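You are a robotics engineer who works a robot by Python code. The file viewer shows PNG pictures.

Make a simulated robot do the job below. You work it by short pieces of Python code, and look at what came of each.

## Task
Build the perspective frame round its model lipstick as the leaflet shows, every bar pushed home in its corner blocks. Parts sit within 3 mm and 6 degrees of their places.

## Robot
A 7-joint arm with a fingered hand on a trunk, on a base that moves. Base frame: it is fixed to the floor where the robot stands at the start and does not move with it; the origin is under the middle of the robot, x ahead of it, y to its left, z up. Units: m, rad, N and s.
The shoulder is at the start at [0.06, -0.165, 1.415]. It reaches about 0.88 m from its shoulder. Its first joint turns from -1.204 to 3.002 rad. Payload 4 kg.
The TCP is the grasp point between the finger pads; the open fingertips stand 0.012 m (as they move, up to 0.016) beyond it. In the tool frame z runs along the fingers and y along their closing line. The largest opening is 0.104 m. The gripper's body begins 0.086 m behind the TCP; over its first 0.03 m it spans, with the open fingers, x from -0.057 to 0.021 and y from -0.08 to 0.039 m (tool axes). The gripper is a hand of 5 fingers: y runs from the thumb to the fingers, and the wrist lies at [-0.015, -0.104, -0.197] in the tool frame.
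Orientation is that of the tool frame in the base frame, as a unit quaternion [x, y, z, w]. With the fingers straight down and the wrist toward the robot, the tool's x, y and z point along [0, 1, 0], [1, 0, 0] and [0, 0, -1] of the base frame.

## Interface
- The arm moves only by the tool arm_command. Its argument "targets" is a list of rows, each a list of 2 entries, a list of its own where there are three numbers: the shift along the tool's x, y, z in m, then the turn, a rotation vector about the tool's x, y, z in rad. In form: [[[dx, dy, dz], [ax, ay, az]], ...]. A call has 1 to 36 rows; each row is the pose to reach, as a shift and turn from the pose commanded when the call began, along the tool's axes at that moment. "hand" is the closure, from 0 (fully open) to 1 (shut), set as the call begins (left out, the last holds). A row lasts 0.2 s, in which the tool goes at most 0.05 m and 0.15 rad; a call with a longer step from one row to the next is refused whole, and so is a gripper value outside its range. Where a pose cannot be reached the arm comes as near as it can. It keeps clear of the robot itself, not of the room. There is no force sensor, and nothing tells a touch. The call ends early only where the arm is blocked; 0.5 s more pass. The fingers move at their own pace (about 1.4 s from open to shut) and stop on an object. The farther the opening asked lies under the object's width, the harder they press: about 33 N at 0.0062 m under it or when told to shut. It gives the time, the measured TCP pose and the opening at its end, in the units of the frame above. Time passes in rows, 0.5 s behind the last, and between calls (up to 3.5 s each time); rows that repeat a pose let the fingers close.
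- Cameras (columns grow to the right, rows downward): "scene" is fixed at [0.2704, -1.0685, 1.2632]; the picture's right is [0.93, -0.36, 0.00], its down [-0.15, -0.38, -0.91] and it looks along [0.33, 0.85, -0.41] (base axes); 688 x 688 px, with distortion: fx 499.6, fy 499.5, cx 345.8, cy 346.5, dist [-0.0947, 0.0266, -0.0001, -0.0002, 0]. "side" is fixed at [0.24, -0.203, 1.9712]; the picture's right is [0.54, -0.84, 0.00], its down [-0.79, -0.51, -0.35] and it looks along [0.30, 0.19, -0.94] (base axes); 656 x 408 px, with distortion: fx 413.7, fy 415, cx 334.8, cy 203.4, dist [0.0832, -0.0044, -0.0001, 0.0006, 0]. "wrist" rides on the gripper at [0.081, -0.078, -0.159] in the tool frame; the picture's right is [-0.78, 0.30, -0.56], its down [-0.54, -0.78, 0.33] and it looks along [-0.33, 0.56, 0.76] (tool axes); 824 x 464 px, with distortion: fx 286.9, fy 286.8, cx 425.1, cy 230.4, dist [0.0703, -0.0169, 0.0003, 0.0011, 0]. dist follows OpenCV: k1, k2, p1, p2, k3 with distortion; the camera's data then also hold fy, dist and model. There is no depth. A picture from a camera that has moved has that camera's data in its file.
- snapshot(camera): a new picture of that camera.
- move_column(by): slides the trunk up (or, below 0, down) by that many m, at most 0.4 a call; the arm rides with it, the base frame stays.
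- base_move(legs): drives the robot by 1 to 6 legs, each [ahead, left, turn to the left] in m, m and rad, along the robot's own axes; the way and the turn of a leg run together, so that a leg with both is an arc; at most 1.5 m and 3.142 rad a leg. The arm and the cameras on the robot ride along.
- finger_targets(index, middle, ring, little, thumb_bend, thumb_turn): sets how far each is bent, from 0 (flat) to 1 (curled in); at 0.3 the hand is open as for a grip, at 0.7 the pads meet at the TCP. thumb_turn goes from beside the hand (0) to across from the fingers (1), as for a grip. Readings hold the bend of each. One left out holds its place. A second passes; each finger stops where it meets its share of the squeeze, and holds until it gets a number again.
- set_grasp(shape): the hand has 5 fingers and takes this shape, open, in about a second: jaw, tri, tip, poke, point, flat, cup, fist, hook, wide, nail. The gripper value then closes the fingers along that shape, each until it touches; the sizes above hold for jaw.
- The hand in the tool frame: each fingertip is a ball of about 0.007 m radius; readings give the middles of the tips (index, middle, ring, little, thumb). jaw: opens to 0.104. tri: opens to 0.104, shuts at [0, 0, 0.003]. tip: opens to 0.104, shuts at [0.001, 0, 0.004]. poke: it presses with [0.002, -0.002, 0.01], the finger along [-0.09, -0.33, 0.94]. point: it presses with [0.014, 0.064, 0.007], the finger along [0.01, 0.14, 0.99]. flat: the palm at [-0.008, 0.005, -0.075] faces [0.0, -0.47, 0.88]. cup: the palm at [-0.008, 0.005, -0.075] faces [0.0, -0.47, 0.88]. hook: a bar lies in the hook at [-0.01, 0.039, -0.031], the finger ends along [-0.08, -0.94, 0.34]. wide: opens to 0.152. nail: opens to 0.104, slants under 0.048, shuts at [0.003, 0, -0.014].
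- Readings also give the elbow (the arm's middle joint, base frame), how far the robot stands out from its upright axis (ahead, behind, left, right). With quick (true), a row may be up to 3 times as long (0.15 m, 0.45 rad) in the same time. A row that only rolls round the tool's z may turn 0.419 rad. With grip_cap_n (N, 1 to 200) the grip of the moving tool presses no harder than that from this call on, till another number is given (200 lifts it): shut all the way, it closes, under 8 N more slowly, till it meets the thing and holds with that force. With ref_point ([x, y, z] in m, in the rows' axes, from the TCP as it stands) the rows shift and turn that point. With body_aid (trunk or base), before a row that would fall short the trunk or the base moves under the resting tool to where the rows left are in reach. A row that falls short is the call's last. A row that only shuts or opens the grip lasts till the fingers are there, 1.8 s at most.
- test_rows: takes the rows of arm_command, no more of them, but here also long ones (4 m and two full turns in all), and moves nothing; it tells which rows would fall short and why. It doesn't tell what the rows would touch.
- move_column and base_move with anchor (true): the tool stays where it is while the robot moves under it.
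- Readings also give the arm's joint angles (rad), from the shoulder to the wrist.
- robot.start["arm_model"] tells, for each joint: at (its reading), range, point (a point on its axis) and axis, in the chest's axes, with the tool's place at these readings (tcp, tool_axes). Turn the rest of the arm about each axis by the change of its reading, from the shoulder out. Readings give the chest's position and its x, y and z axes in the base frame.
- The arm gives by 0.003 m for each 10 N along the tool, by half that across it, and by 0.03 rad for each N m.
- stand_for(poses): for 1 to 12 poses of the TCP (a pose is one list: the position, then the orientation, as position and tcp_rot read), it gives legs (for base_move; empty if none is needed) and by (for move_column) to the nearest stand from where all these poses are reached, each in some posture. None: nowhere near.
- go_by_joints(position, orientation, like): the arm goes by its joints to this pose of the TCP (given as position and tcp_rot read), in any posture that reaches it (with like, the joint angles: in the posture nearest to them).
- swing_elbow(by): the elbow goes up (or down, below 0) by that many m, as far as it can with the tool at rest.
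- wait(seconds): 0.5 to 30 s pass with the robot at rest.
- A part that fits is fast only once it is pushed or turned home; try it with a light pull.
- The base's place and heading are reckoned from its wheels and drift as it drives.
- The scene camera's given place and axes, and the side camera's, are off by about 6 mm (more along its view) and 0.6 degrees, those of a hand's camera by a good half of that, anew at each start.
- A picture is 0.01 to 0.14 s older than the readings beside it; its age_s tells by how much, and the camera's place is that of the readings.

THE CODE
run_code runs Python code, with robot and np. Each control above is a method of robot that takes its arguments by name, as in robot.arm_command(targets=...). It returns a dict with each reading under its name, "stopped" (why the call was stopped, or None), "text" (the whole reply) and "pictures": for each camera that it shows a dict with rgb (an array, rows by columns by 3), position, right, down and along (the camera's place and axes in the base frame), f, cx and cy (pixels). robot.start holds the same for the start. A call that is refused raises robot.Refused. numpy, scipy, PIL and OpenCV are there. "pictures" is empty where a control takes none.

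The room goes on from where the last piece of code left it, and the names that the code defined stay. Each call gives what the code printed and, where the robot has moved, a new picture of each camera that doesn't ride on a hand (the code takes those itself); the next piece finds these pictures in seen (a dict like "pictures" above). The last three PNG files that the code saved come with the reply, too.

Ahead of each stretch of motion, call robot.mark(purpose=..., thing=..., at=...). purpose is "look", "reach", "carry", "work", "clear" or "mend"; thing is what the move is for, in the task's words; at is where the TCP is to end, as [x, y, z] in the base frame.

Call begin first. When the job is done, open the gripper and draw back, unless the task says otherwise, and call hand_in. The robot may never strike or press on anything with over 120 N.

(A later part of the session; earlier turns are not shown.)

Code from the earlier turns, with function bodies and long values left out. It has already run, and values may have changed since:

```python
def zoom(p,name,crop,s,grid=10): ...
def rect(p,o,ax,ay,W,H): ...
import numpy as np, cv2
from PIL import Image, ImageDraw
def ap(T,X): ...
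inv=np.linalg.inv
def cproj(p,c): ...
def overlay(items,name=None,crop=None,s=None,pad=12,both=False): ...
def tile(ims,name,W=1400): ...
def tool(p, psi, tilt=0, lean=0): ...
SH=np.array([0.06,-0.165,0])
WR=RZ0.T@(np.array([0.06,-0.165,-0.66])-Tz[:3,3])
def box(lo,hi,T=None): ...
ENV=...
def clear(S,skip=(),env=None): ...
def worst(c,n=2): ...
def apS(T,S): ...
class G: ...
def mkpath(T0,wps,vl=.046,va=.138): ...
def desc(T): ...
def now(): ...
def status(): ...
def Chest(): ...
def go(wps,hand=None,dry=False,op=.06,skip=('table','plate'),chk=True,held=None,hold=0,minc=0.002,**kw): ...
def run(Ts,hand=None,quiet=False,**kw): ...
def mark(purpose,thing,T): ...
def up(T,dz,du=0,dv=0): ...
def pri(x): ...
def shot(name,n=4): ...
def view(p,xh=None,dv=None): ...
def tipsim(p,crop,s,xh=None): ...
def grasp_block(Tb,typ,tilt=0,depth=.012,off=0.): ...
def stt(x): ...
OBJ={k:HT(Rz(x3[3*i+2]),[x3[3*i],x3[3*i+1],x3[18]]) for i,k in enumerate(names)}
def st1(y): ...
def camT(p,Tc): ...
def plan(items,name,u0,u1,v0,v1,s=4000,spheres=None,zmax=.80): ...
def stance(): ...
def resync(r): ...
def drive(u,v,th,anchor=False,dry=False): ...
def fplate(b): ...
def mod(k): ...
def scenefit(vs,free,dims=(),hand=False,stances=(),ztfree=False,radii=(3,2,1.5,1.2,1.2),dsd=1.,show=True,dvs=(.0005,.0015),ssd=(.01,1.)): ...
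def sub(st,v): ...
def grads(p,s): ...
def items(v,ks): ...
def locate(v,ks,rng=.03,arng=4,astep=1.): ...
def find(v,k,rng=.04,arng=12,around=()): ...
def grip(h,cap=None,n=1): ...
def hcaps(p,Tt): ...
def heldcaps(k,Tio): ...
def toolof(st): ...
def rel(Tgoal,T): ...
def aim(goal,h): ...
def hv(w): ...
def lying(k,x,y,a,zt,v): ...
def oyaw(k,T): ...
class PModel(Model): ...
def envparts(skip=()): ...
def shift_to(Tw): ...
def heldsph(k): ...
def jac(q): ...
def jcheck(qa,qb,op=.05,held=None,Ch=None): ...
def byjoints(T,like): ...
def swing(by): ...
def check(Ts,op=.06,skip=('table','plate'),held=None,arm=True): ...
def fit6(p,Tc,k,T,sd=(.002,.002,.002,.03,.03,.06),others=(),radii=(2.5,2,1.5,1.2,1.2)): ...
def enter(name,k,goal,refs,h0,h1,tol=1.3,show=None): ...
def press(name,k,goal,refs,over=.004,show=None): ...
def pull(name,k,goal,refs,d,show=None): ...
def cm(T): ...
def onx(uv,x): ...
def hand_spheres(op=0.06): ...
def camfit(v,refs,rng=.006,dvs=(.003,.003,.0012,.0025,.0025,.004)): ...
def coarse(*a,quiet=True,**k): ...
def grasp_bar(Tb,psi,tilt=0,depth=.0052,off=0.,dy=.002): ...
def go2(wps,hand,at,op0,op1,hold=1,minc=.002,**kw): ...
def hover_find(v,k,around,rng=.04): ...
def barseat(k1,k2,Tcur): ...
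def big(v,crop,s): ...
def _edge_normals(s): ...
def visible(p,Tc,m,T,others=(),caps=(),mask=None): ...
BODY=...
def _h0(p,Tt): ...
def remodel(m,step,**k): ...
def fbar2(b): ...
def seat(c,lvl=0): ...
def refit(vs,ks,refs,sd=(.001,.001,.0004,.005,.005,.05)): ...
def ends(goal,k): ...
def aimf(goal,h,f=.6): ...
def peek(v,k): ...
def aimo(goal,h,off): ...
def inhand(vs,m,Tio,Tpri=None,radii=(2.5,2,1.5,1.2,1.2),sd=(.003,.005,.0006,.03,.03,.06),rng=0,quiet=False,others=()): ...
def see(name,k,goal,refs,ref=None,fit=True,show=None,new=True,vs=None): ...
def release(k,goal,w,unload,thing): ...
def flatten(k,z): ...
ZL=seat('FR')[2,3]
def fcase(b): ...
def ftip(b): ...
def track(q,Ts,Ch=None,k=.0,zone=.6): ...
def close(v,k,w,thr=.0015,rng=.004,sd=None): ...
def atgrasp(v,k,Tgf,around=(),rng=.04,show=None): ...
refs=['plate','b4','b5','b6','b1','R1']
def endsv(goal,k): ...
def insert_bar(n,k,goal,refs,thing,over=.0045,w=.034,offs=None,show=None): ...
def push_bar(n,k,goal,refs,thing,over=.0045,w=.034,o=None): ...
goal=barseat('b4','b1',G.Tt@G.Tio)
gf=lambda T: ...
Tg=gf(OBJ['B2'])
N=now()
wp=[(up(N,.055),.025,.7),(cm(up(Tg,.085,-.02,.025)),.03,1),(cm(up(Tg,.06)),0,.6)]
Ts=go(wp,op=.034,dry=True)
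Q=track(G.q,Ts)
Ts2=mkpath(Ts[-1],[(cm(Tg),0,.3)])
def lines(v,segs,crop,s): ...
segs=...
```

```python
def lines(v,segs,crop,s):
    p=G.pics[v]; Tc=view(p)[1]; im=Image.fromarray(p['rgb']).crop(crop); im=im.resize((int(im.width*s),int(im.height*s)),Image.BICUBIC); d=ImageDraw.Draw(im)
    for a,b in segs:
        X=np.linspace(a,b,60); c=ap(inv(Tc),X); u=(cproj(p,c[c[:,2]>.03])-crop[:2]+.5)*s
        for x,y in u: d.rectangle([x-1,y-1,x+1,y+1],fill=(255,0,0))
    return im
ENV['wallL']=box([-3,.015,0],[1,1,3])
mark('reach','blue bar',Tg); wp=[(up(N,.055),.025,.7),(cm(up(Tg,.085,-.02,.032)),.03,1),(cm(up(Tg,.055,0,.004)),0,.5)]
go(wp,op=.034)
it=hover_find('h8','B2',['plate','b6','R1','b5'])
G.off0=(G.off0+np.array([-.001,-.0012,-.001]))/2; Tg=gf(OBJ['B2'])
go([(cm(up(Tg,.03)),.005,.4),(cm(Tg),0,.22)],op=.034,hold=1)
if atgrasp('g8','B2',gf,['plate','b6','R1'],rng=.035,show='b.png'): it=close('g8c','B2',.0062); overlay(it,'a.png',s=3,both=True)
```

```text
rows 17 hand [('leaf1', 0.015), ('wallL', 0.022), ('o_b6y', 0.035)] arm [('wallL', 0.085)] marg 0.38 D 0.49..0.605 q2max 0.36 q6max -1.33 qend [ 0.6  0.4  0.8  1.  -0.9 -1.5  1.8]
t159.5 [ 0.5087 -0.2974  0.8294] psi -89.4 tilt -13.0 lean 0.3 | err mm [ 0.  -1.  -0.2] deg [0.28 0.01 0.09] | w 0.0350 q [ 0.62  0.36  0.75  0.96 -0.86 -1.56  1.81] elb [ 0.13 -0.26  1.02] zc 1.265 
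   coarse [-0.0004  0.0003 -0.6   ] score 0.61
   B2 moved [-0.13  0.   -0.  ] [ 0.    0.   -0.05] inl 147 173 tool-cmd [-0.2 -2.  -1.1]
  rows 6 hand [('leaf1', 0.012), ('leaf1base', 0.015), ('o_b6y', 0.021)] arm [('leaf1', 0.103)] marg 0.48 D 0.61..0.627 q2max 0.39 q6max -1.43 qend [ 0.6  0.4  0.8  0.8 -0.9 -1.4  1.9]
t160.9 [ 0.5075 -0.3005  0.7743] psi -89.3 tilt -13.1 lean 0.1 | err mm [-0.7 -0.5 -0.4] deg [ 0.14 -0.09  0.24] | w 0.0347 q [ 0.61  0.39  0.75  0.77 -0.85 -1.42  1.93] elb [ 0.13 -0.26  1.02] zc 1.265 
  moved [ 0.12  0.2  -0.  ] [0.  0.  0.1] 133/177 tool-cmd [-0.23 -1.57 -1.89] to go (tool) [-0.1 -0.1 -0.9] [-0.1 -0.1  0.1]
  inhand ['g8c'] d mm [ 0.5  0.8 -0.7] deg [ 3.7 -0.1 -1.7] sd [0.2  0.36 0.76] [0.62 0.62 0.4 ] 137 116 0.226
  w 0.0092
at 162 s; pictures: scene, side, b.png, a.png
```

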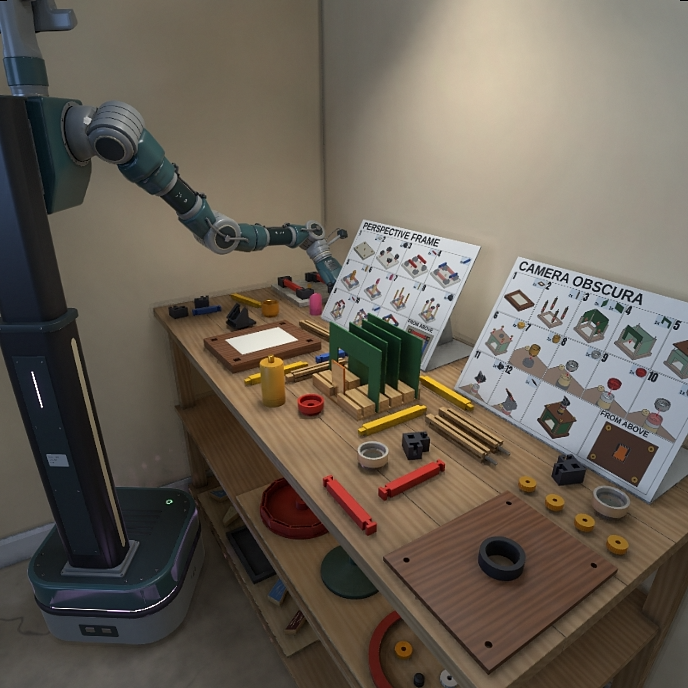

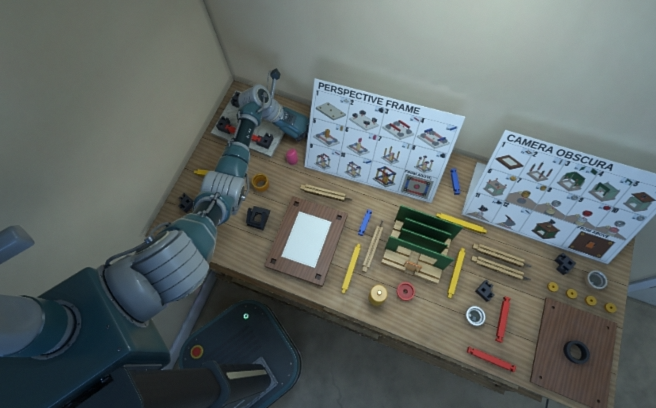

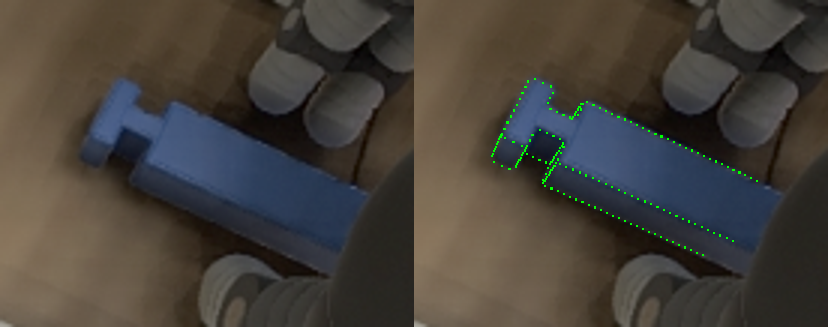

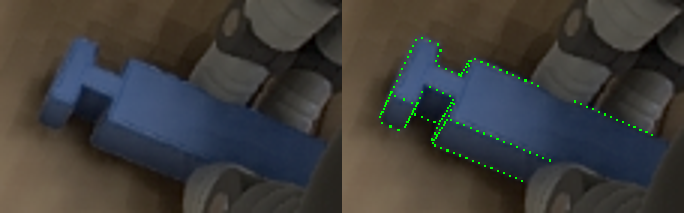

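```python
refit(['h8','g8'],['b6'],['plate','b6','R1']); flatten('b6',ZL)
goal=barseat('b4','b6',OBJ['B2']); G.off0=np.array([-.0005,-.0015,-.0012]); Tp=cm(goal@inv(G.Tio)); print(desc(Tp),G.span); envparts(['B2'])
print(worst(clear(apS(goal@inv(G.Tio),hand_spheres(.034)),('table',)),4))
mark('carry','blue bar',Tp); N=now()
wp=[(up(N,.068,0,.004),.02,.6),(up(Tp,.04),.012,.6),(up(Tp,.0225),0,.15)]
go(wp,op=.016,held=heldsph('B'),hold=1)
G.ref=[0,0,-.0155]; refs=['plate','b4','b5','b6','b1','R1','R2']; G.sd=(.003,.005,.001,.08,.015,.2)
see('v1','B2',goal,refs,show='a.png');
```

```text
b6 [-0.   -0.16  0.16] [ 0.18 -0.38 -0.59] sd [0.03 0.04 0.18] 0.08 389 638
[ 0.4669 -0.2202  0.8008] psi -94.0 tilt -13.3 lean -3.1 0.07790193440290019
[('o_b4', 0.007), ('o_b4y', 0.007), ('plate', 0.015), ('o_R2', 0.019)]
  rows 10 hand [('o_b4', 0.007), ('o_b6y', 0.007), ('o_b6', 0.011)] arm [('wallL', 0.058)] marg 0.33 D 0.60..0.621 q2max 0.38 q6max -1.46 qend [ 0.7  0.2  0.7  0.9 -1.  -1.7  2. ]
t164.4 [ 0.4655 -0.2206  0.8226] psi -93.9 tilt -13.1 lean -2.7 | err mm [-1.4 -0.3 -0.7] deg [0.4  0.11 0.03] | w 0.0105 q [ 0.68  0.24  0.66  0.92 -0.97 -1.67  2.  ] elb [ 0.11 -0.21  1.02] zc 1.265 
  v1 part-goal [-1.65  0.7  19.72] [-0.06  0.28 -1.27] | tool-cmd [-1.58 -1.79 -2.8 ] | inhand [-0.3 -0.2  0.2] [ 3.1 -0.7 -0.4] 112/150
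    ends near [-1.7 -0.2 19.5] far [-1.6  1.6 19.9]
at 164 s; pictures: scene, side, a.png
```

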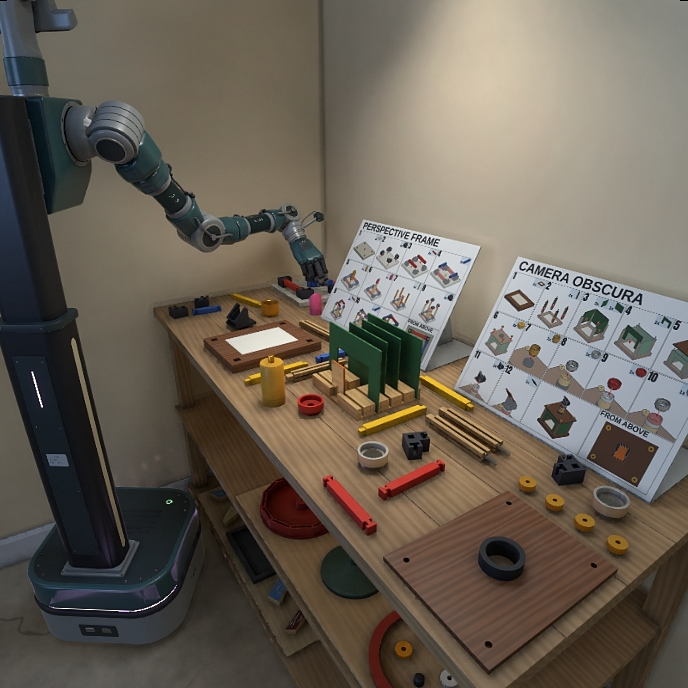

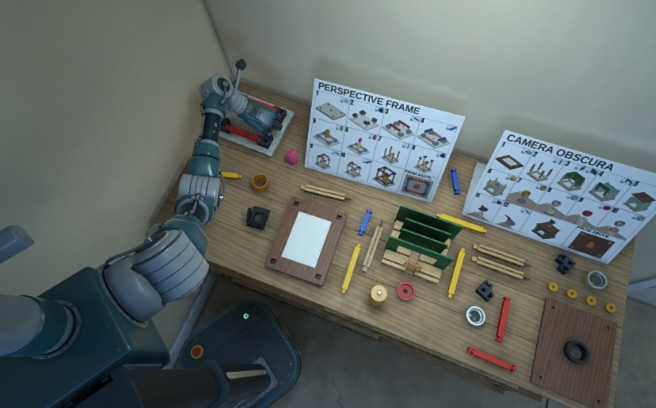

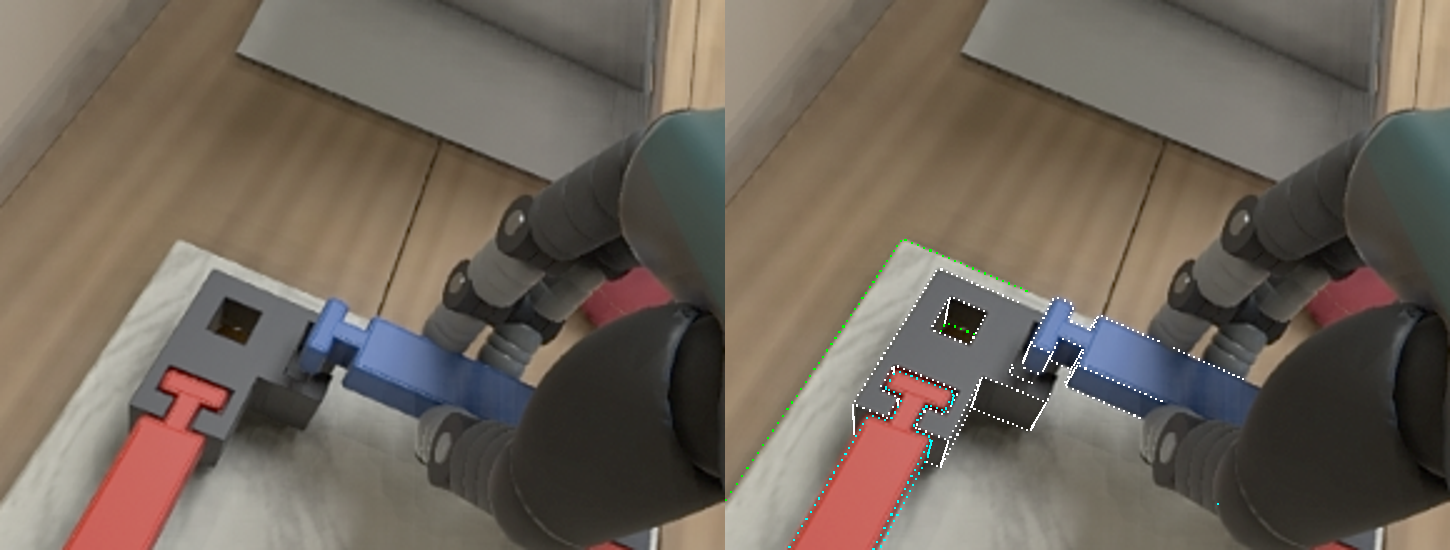

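```python
OBJ['b4']=seat('FR'); goal=barseat('b4','b6',G.Tt@G.Tio)
ok=insert_bar('v2','B2',goal,refs,'blue bar',offs=[G.tc.copy(),np.array([-.7,-1.5,-1.8])]); print(ok)
if ok:
    envparts(['B2','B1']); gf=lambda T:grasp_bar(T,88,11,dy=.0015); Tg=gf(OBJ['B1']); print(desc(Tg)); N=now(); G.off0=np.array([-.0012,-.001,-.001])
    wp=[(up(N,.06),.025,.7),(tool([.33,-.2,.865],0,0),.1,1),(cm(up(Tg,.08,.02,-.01)),.03,1),(cm(up(Tg,.055)),0,.6)]
    Ts=go(wp,op=.034,dry=True); print(worst(clear(apS(Tg,hand_spheres(.032)),('table',)),4))
```

```text
v2a0 part-goal [-0.25 -0.84 18.46] [-0.35 -0.02 -0.11] | tool-cmd [-1.13 -2.15 -2.37] | inhand [-0.7  0.   0.6] [ 3.3 -0.5 -0.6] 110/148
    ends near [-0.3 -0.9 18.5] far [-0.3 -0.8 18.4]
  v2b part-goal [ 0.34  0.22 12.18] [-0.17 -0.65  0.42] | tool-cmd [-1.3  -1.37 -1.53] | inhand [-0.4  0.3  0.9] [ 3.  -0.2 -0.6] 93/137
    ends near [ 0.3  0.5 12.6] far [ 0.3 -0.1 11.7]
  v2c part-goal [ 0.01 -1.14 -1.51] [-0.21 -1.23  0.19] | tool-cmd [-0.87 -2.2   1.58] | inhand [-1.3  0.8  0.9] [ 2.8  0.1 -0.4] 82/114
    ends near [-0.  -1.  -0.7] far [ 0.  -1.3 -2.4]
True
[ 0.1267 -0.1336  0.7736] psi 84.4 tilt 11.0 lean 0.0
  rows 27 hand [('o_b6y', 0.02), ('o_b4', 0.021), ('o_b4y', 0.024)] arm [('wallL', 0.06)] marg 0.22 D 0.31..0.610 q2max 0.49 q6max -1.10 qend [-0.5  0.5  0.1  2.3  0.4 -1.1 -0.3]
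  test: every row is in reach
fingertips at the last pose, as now bent (base frame): [[0.361, 0.41, 0.824], [0.376, 0.412, 0.828], [0.384, 0.384, 0.894], [0.395, 0.384, 0.902], [0.374, 0.363, 0.826]]
[('o_b3', 0.002), ('o_b3y', 0.002), ('o_b2', 0.043), ('o_b2y', 0.06)]
at 170 s; pictures: scene, side
```

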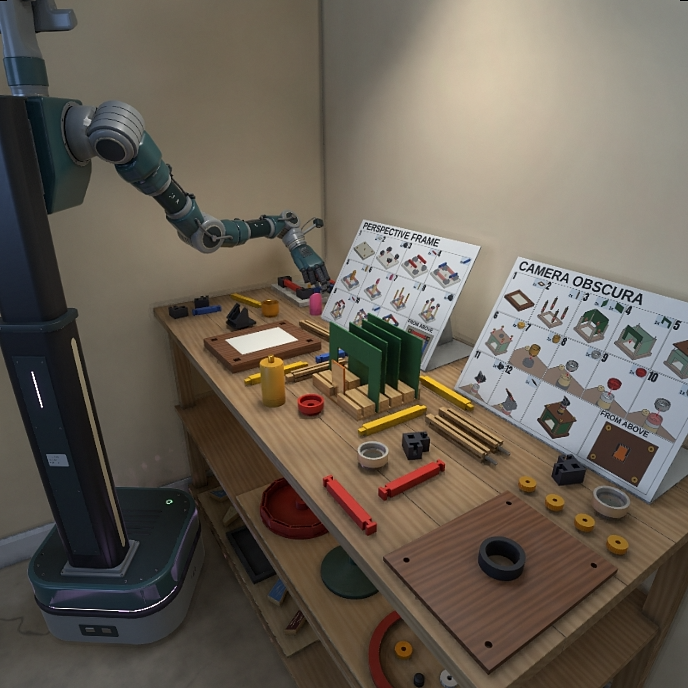

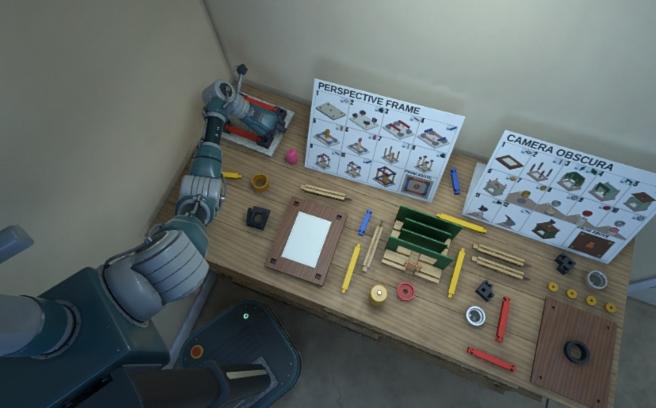

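```python
gf=lambda T:grasp_bar(T,88,11,dy=0.)
Tg=gf(OBJ['B1']); mark('reach','blue bar',Tg)
go([(up(N,.06),.025,.7),(tool([.33,-.2,.865],0,0),.1,1),(cm(up(Tg,.08,.02,-.01)),.03,1),(cm(up(Tg,.05)),0,.5)],op=.034,hold=1)
it=hover_find('h9','B1',['b2','b3','Y1'])
Tg=gf(OBJ['B1']); G.off0=(2*G.off0+np.array([-.001,-.001,-.001]))/3
go([(cm(up(Tg,.03)),.005,.3),(cm(Tg),0,.2)],hand=hv(.029),op=.029,hold=1)
if atgrasp('g9','B1',gf,['b2','b3'],rng=.035): it=close('g9c','B1',.0062,thr=.002); overlay(it,'a.png',s=3,both=True)
```

```text
rows 29 hand [('o_b6y', 0.02), ('o_b4', 0.021), ('o_b4y', 0.023)] arm [('wallL', 0.06)] marg 0.22 D 0.31..0.611 q2max 0.49 q6max -1.08 qend [-0.5  0.4  0.1  2.3  0.4 -1.1 -0.3]
t176.9 [ 0.1265 -0.1359  0.8243] psi 84.4 tilt 10.8 lean -0.1 | err mm [-1.3 -1.8 -0.3] deg [0.1  0.17 0.04] | w 0.0357 q [-0.49  0.64 -0.01  2.25  0.42 -0.99 -0.11] elb [ 0.02 -0.55  1.01] zc 1.265 
   coarse [0.0003 0.0003 0.4   ] score 0.56
   B1 moved [-0.03  0.04  0.  ] [ 0.    0.   -0.08] inl 213 242 tool-cmd [-1.4 -2.  -0.6]
  rows 7 hand [('o_b3', 0.002), ('o_b3y', 0.002), ('o_b2', 0.044)] arm [('holder', 0.119)] marg 0.29 D 0.33..0.362 q2max 0.63 q6max -0.87 qend [-0.5  0.6 -0.1  2.1  0.4 -0.9 -0.1]
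t178.5 [ 0.127  -0.1347  0.7738] psi 84.4 tilt 10.9 lean -0.1 | err mm [-0.8 -1.3 -0.6] deg [0.08 0.06 0.12] | w 0.0268 q [-0.48  0.59 -0.07  2.11  0.38 -0.86 -0.15] elb [ 0.01 -0.55  1.  ] zc 1.265 
  moved [-0.25 -0.46 -0.  ] [ 0.    0.   -0.33] 149/187 tool-cmd [-1.28 -0.92 -1.39] to go (tool) [ 0.  -1.2 -0.7] [ 0.2 -0.1  0.1]
  inhand ['g9c'] d mm [-0.7  0.5 -0.3] deg [2.5 0.  0.6] sd [0.22 0.42 0.75] [0.83 0.52 0.42] 162 131 0.185
  w 0.0095
at 180 s; pictures: scene, side, a.png
```

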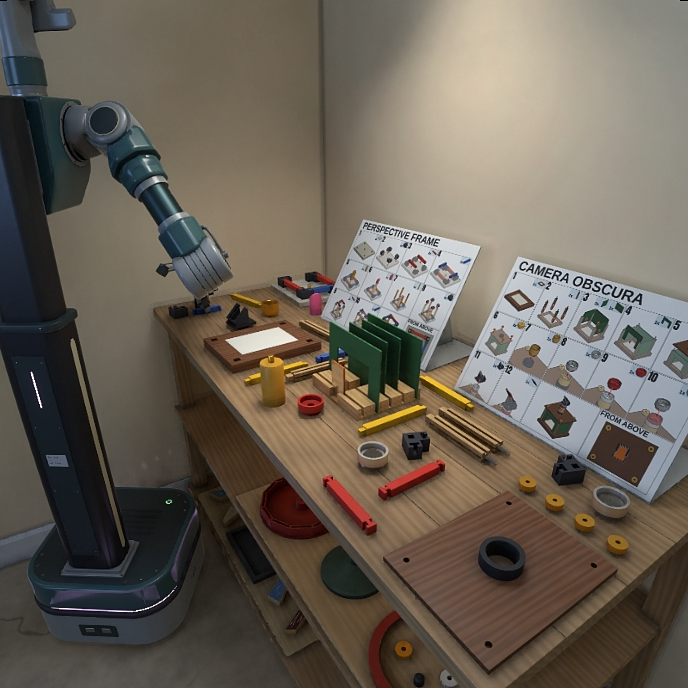

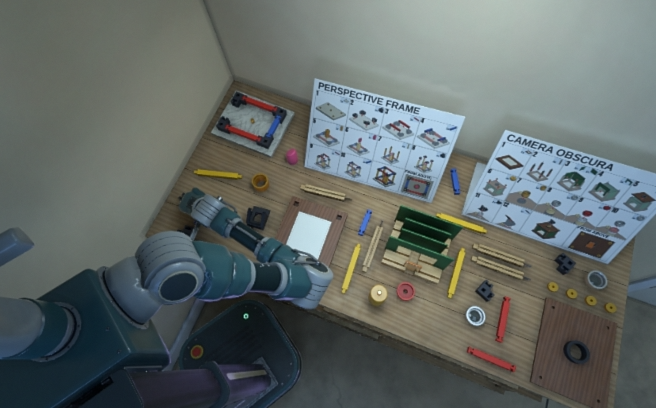

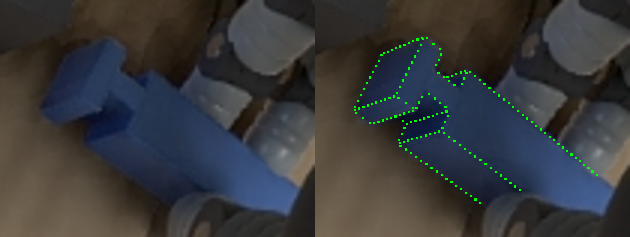

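```python
goal=barseat('b1','b5',OBJ['B1']); G.off0=np.array([-.0012,-.0018,-.001]); Tp=cm(goal@inv(G.Tio)); print(desc(Tp),G.span); envparts(['B1'])
mark('carry','blue bar',Tp); N=now()
wp=[(up(N,.07),.025,.7),(up(Tp,.06,-.03,-.005),.03,1),(up(Tp,.032),.008,.35),(up(Tp,.023),0,.15)]
go(wp,op=.016,held=heldsph('B'),hold=1)
refs=['plate','b4','b5','b6','b1','R1','R2','B2']; G.sd=(.003,.005,.001,.08,.015,.2)
see('w1','B1',goal,refs); refit(['w1'],['b1','b5'],refs); flatten('b1',ZL); flatten('b5',ZL); goal=barseat('b1','b5',G.Tt@G.Tio); print(G.span)
see('w1','B1',goal,refs,new=False,show='a.png')
ok=insert_bar('w2','B1',goal,refs,'blue bar',offs=[G.tc.copy(),G.off0*1000]); print(ok)
```

```text
[ 0.4721 -0.0586  0.8012] psi 89.5 tilt 10.9 lean -2.5 0.07792598599758084
  rows 16 hand [('o_b1y', 0.008), ('o_b5', 0.008), ('o_b5y', 0.011)] arm [('wallB', 0.118)] marg 0.25 D 0.32..0.613 q2max 0.90 q6max -0.90 qend [ 0.5  0.8 -0.2  0.9  1.3 -1.  -1.2]
t184.1 [ 0.472  -0.0605  0.8251] psi 89.2 tilt 10.9 lean -2.4 | err mm [-0.1 -1.9  0.9] deg [-0.11  0.06 -0.28] | w 0.0105 q [ 0.51  0.78 -0.18  0.92  1.27 -0.95 -1.14] elb [ 0.19 -0.36  1.06] zc 1.266 
  w1 part-goal [-0.12 -1.68 20.92] [0.3  0.72 1.56] | tool-cmd [-0.83 -2.91 -2.64] | inhand [-0.3 -0.1 -0. ] [ 1.9  0.6 -1.1] 134/169
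    ends near [-0.1 -2.7 21.4] far [-0.1 -0.6 20.4]
   b1 [ 0.15  0.01 -0.05] [-0.02  0.09 -0.29] sd [0.12 0.08 0.24] 0.12 223 267
   b5 [-0.09  0.25  0.01] [-0.   -0.    0.03] sd [0.4  0.25 0.37] 0.69 45 68
0.07768489699091473
  w1 part-goal [-0.07 -1.76 20.87] [0.33 0.7  1.28] | tool-cmd [-0.75 -2.93 -2.68] | inhand [-0.3 -0.1 -0. ] [ 1.9  0.6 -1.1] 134/169
    ends near [-0.1 -2.6 21.3] far [-0.1 -0.9 20.4]
  w2a0 part-goal [ 0.77 -0.4  18.95] [ 0.24 -0.13 -0.82] | tool-cmd [-0.38 -2.94 -1.93] | inhand [-0.5 -0.  -0. ] [2.1 0.4 0.2] 137/170
    ends near [ 0.8  0.2 18.9] far [ 0.7 -1.  19. ]
  w2b part-goal [ 0.36  0.41 12.2 ] [ 0.6  -0.64 -0.81] | tool-cmd [-0.94 -2.43 -1.16] | inhand [-0.9  0.   0.2] [ 1.8 -0.1  0.7] 107/146
    ends near [ 0.4  1.  11.8] far [ 0.3 -0.1 12.6]
  (weak fit 719 588 396 )
  w2c part-goal [ 0.32  1.4  -0.64] [ 0.31 -0.94 -0.74] | tool-cmd [-1.44 -1.53  2.21] | inhand [-1.4  0.2 -0.2] [2.2 0.2 0.5] 53/72
    ends near [ 0.3  1.9 -1.3] far [ 0.3  0.9 -0. ]
True
at 190 s; pictures: scene, side, a.png
```

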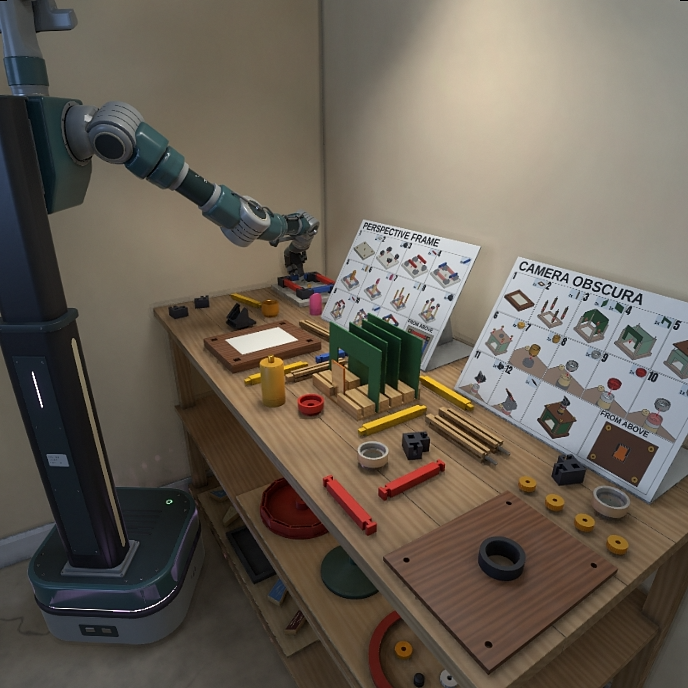

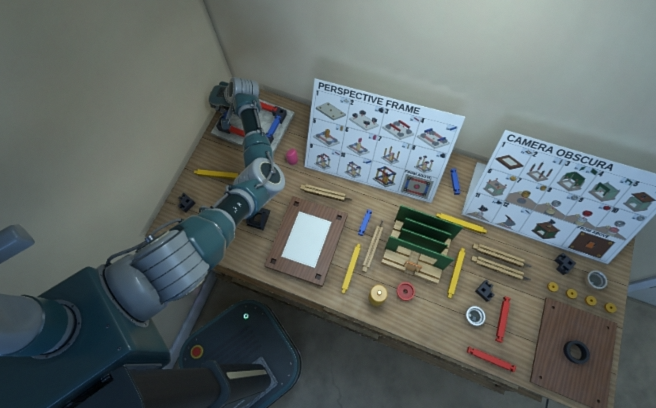

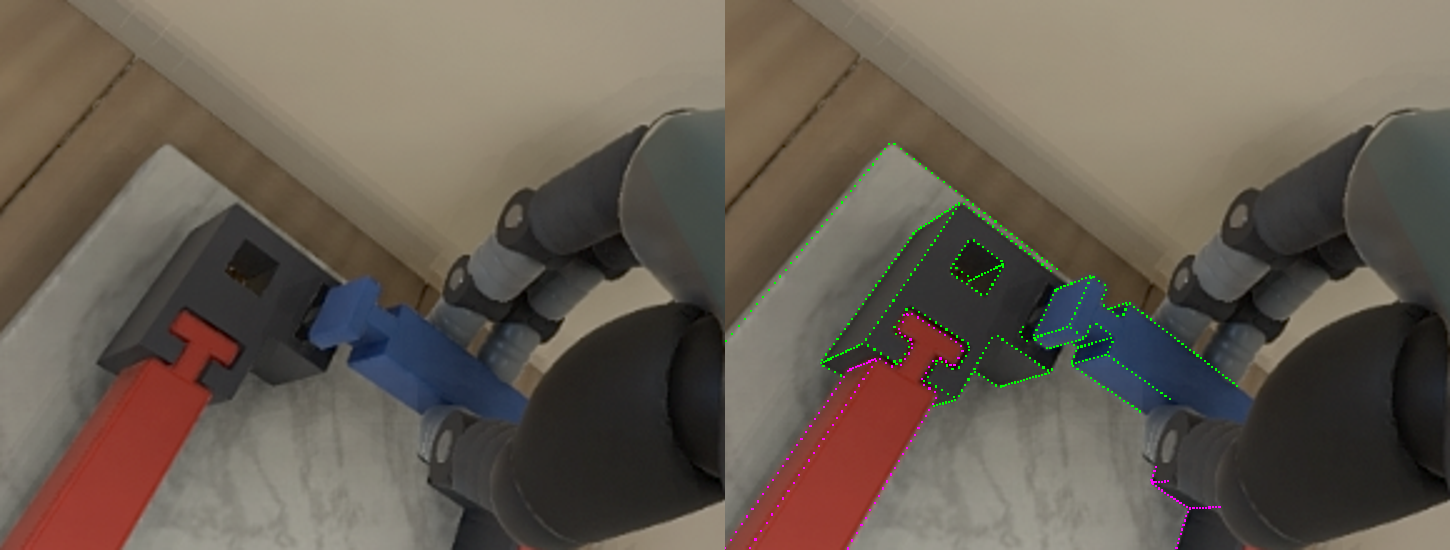

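```python
LLT,LRT,LLB=np.array([.536,-.3505,1.022]),np.array([.562,-.770,1.025]),np.array([.387,-.361,.762]); lax=LRT-LLT; lay=LLB-LLT
def panel(v,x0,x1,y0,y1,W=420):
    p=G.pics[v]; pc=camT(p,view(p)[1]); H=int(W*(y1-y0)*.3/((x1-x0)*.42))
    return Image.fromarray(rect(pc,LLT+lax*x0+lay*y0,lax*(x1-x0),lay*(y1-y0),W,H))
for nm,(cx,cy) in dict(step6=(.37,.52),above=(.86,.84),final=(.62,.82)).items():
    X=LLT+lax*cx+lay*cy; L=[]
    for v,p in G.pics.items():
        Tc=view(p)[1]; c=ap(inv(Tc),X); u=cproj(p,c)
        if c[2]>.05 and 10<u[0]<814 and 10<u[1]<454 and not BODY[int(u[1]),int(u[0])] and (c[0]**2+c[1]**2)<3*c[2]**2:
            J=np.array([cproj(p,ap(inv(Tc),X+d*.001/np.linalg.norm(d)))-u for d in(lax,lay)]); L.append((round(np.linalg.svd(J)[1][1],2),v))
    print(nm,sorted(L,reverse=True)[:6])
    if nm=='step6': v6=[v for _,v in sorted(L,reverse=True)[:3]]
    if nm=='above': va=[v for _,v in sorted(L,reverse=True)[:3]]
tile([panel(v,.25,.5,.36,.68) for v in v6]+[panel(v,.73,.99,.67,.99) for v in va],'a.png',1300)
```

```text
step6 [(np.float64(0.58), 'h6'), (np.float64(0.54), 'g2c'), (np.float64(0.54), 'g2'), (np.float64(0.48), 'h3'), (np.float64(0.48), 'h2'), (np.float64(0.39), 'W0')]
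above [(np.float64(0.37), 'g2c'), (np.float64(0.37), 'g2'), (np.float64(0.28), 'W0'), (np.float64(0.08), 'g8c'), (np.float64(0.08), 'g8'), (np.float64(0.03), 'h8')]
final [(np.float64(0.42), 'g2c'), (np.float64(0.42), 'g2'), (np.float64(0.38), 'h3'), (np.float64(0.38), 'h2'), (np.float64(0.32), 'W0'), (np.float64(0.11), 'g8c')]
at 190 s; pictures: a.png
```

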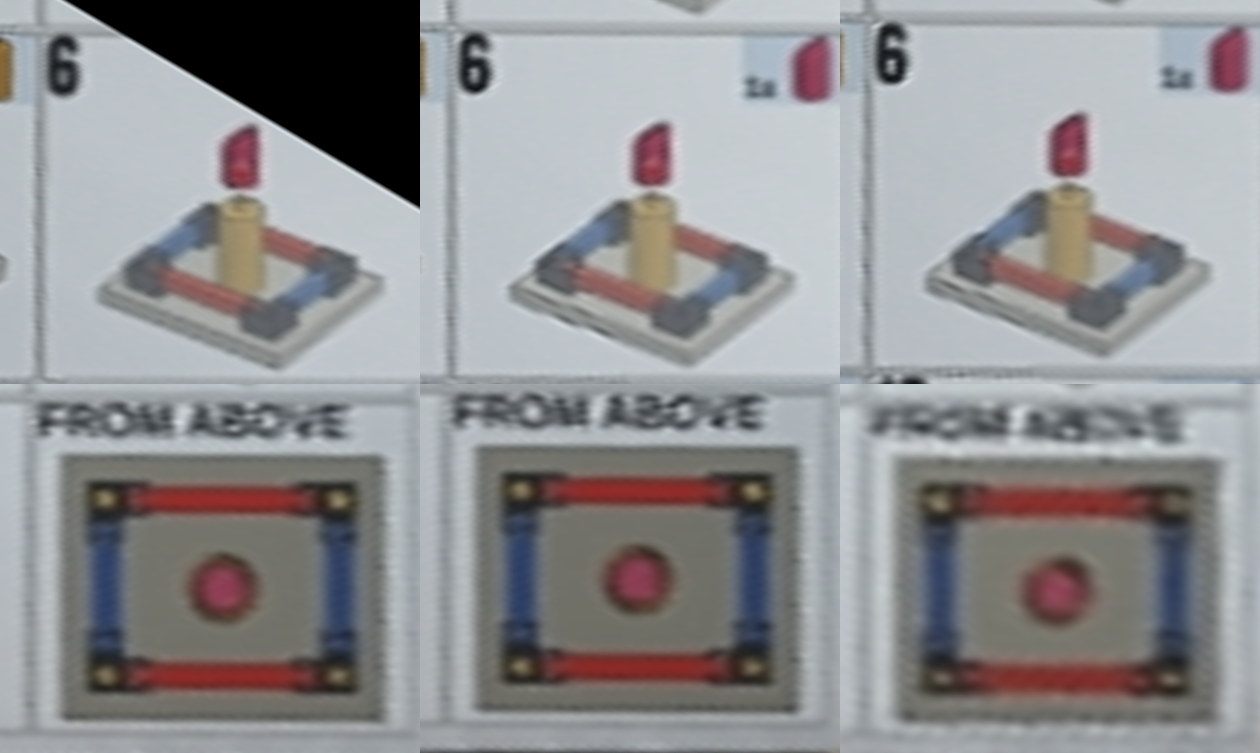

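```python
import inspect
import dis,sys,types
print(sys.version)
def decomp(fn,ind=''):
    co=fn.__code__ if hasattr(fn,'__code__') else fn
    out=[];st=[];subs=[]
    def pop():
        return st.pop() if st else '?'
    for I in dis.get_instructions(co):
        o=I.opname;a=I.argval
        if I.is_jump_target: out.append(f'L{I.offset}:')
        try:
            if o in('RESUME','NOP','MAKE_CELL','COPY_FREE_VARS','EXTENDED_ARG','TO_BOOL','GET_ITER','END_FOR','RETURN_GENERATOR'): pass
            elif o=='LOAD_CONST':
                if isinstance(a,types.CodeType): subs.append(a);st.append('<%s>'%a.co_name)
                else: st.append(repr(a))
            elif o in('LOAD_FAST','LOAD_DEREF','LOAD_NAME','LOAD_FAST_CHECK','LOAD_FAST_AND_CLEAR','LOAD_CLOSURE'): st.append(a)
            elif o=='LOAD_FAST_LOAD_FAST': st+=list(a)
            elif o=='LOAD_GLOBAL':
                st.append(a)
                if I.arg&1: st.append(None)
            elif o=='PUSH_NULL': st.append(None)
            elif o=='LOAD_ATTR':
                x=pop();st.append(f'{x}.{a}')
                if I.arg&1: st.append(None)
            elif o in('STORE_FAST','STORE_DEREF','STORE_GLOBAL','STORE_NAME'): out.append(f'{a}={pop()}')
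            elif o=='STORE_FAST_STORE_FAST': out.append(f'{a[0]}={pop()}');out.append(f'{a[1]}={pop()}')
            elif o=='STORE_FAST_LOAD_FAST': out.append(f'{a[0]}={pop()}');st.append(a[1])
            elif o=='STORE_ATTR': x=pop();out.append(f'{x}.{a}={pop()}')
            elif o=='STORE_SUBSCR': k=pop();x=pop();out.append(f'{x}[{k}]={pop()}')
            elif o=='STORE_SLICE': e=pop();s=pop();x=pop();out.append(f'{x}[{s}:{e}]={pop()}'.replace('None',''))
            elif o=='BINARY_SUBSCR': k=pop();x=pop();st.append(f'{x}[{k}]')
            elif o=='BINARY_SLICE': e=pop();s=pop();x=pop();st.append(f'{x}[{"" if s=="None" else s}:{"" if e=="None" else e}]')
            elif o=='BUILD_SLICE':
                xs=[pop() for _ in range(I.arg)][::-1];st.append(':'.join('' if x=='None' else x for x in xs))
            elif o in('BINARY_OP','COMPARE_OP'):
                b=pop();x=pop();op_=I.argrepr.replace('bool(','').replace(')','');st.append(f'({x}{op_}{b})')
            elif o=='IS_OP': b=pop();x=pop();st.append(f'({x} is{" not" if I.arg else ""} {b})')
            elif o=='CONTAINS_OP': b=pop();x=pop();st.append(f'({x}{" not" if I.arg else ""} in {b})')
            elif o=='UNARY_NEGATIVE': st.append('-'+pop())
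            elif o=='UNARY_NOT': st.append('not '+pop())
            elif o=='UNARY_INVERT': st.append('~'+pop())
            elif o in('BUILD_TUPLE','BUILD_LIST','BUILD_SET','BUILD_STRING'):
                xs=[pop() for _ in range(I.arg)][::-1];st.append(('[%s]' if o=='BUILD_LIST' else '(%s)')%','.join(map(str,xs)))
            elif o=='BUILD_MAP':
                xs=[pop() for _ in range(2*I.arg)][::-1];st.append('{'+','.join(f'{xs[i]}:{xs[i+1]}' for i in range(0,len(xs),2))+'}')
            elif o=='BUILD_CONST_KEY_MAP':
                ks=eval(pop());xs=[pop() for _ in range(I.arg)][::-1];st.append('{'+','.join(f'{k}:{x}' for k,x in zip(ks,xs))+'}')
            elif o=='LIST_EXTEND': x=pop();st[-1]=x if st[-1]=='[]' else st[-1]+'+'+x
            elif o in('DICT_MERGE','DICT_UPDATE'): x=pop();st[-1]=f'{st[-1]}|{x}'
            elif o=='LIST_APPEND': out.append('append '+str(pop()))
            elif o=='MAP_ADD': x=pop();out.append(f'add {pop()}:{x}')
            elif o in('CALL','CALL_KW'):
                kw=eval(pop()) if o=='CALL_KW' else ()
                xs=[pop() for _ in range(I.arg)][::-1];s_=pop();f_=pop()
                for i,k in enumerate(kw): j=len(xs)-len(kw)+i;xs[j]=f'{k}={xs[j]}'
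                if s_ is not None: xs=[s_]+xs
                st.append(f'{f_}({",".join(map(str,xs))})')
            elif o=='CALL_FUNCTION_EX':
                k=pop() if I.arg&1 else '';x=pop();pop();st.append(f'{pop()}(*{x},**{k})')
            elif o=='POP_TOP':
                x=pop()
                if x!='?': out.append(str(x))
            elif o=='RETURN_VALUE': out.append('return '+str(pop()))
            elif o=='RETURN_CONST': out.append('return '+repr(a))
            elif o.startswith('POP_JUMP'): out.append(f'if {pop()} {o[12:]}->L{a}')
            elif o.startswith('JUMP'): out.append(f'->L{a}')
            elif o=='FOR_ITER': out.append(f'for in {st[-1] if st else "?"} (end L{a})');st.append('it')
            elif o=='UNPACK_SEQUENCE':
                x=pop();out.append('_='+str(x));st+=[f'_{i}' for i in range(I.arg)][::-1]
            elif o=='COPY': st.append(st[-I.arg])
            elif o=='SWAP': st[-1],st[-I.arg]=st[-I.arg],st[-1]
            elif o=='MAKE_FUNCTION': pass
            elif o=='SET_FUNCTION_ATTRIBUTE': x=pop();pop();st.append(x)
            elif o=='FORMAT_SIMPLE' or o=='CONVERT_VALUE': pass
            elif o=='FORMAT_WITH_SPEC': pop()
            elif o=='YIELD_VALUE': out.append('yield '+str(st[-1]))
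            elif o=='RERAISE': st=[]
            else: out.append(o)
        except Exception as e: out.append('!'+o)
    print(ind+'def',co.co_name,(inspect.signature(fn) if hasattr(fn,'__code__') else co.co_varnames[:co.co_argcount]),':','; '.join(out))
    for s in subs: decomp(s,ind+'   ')
for n in 'go go2 run mkpath check see aim aimo enter press release close atgrasp hover_find inhand view shot mod cm rel'.split(): decomp(globals()[n])
```

```text
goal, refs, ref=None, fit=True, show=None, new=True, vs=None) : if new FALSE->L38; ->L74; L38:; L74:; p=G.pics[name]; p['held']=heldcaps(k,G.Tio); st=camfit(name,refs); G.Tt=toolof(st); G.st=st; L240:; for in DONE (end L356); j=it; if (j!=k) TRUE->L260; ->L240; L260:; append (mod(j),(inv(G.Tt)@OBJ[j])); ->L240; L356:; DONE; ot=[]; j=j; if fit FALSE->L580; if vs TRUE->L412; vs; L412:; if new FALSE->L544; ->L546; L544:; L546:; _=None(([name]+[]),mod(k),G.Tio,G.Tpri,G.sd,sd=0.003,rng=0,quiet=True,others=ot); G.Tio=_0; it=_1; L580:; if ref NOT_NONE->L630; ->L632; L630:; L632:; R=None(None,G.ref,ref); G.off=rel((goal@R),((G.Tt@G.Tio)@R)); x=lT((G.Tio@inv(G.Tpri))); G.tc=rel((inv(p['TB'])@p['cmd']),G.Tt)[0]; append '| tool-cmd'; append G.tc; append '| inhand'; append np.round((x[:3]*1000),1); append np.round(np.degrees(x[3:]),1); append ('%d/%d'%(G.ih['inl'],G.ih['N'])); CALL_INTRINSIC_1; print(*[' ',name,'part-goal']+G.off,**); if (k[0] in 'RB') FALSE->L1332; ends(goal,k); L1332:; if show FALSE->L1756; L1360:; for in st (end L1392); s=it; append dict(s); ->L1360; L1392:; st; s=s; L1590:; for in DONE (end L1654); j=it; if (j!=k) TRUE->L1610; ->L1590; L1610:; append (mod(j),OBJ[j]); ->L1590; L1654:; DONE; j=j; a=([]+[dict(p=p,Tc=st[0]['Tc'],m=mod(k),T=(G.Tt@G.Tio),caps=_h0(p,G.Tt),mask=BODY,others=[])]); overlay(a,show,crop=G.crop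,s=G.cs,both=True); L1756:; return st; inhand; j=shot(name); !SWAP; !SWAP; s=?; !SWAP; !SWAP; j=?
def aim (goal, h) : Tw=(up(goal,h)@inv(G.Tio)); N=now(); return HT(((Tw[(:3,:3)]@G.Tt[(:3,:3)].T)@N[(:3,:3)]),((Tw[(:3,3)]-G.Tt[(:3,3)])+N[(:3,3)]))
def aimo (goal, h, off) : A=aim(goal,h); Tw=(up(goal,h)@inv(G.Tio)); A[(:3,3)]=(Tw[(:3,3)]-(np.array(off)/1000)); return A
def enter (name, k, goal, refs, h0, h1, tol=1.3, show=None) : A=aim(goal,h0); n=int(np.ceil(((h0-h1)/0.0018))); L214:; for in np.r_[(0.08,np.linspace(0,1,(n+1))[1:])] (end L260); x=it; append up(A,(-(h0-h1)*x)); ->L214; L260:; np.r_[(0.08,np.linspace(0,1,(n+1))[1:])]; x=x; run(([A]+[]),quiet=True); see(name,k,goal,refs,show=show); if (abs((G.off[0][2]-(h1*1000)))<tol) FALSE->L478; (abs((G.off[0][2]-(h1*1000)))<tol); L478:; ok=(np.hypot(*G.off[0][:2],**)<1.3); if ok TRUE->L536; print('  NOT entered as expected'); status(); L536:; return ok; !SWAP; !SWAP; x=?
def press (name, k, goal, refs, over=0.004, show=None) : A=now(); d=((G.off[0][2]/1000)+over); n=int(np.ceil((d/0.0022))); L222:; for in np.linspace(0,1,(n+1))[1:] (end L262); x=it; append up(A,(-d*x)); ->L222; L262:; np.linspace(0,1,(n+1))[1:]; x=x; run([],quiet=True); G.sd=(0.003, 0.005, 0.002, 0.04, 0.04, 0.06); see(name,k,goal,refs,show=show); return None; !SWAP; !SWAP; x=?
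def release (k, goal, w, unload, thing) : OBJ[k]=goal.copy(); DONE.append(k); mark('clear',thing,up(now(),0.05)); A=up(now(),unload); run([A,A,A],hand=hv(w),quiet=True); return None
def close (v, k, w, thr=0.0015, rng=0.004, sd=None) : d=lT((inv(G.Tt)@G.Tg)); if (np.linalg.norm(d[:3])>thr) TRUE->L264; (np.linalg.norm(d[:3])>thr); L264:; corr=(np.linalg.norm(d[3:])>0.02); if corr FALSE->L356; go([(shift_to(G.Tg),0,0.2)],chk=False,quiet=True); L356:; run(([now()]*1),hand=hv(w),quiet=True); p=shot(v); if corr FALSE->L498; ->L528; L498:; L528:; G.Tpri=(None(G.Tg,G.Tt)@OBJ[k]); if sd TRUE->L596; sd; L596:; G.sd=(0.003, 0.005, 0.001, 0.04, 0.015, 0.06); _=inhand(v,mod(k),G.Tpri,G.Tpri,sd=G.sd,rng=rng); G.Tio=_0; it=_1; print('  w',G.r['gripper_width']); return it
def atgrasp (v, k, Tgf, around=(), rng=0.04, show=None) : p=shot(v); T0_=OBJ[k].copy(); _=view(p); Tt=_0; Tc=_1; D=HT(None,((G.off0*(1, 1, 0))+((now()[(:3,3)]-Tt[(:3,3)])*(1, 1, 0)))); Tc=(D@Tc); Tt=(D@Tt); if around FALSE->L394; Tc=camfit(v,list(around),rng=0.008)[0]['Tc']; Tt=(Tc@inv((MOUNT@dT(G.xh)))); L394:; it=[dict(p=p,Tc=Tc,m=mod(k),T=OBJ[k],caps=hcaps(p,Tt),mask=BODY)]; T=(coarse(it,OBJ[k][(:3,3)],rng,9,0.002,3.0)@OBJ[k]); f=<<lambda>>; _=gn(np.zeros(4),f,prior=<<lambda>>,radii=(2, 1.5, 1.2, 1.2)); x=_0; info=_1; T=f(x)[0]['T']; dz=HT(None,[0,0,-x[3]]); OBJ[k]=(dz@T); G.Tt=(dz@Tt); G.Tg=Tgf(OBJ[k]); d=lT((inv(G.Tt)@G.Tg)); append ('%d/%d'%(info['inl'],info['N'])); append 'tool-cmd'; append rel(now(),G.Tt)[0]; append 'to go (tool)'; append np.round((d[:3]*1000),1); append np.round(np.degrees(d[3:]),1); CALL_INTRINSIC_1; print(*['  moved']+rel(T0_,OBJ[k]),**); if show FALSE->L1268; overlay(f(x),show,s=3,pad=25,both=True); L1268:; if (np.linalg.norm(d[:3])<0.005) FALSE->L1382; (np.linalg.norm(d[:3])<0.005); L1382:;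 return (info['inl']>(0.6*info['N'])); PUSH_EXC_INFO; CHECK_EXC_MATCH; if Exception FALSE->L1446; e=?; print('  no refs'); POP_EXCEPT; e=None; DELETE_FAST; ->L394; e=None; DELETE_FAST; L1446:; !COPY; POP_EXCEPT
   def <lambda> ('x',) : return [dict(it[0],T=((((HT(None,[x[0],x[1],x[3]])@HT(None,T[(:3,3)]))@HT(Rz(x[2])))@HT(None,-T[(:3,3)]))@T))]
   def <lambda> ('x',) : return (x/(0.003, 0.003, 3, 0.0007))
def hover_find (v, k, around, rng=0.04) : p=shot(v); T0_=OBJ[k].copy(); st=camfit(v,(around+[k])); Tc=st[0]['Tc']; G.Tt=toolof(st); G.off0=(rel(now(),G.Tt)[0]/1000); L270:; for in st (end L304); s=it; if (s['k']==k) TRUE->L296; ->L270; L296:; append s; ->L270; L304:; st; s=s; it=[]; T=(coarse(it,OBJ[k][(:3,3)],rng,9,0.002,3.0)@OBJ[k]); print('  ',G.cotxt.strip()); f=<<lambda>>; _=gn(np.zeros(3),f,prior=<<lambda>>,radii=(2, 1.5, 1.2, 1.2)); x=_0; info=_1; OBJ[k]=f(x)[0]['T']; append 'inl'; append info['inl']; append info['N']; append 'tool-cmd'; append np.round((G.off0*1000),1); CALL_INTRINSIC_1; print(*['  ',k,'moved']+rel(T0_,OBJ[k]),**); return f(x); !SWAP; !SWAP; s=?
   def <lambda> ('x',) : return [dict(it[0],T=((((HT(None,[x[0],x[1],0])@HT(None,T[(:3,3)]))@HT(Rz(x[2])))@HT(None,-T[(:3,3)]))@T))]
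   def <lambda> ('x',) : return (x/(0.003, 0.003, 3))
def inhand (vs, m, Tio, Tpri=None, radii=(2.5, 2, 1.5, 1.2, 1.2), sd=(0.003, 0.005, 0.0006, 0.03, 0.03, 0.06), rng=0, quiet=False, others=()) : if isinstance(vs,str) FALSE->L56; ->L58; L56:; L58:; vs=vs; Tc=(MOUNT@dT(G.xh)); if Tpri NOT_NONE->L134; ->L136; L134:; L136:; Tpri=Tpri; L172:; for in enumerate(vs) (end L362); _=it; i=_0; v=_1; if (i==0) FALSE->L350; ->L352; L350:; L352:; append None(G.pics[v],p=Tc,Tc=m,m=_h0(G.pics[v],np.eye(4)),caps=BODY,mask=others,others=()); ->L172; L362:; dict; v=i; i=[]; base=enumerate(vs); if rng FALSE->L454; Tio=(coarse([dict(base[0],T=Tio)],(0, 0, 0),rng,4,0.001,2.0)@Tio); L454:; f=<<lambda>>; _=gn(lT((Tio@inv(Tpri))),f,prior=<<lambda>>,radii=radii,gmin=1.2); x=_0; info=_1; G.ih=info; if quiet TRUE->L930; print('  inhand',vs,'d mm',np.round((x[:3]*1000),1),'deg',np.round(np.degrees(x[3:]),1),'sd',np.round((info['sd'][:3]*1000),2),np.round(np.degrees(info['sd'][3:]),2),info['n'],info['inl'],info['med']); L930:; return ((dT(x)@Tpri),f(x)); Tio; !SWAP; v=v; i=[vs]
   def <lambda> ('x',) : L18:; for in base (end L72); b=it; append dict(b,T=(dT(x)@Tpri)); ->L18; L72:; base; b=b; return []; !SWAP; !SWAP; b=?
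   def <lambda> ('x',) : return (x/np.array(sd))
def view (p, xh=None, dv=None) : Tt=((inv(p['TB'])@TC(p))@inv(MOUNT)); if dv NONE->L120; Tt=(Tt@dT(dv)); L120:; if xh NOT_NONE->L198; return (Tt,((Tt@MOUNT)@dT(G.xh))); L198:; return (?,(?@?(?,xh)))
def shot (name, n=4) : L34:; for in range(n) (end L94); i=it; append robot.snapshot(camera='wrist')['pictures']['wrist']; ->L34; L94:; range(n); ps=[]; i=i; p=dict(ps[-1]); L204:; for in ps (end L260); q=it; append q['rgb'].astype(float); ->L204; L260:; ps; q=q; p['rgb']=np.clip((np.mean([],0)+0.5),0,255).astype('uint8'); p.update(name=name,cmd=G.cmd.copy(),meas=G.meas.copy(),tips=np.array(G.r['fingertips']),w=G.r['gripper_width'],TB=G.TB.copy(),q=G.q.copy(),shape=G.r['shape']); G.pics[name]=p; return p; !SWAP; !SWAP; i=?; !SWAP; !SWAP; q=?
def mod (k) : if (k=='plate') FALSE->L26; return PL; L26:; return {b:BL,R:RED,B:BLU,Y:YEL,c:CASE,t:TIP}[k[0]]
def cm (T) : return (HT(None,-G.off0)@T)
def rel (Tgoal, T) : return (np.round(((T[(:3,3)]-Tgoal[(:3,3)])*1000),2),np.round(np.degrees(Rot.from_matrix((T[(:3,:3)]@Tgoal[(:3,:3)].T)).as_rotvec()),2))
at 190 s; pictures: none, as the robot has not moved
```

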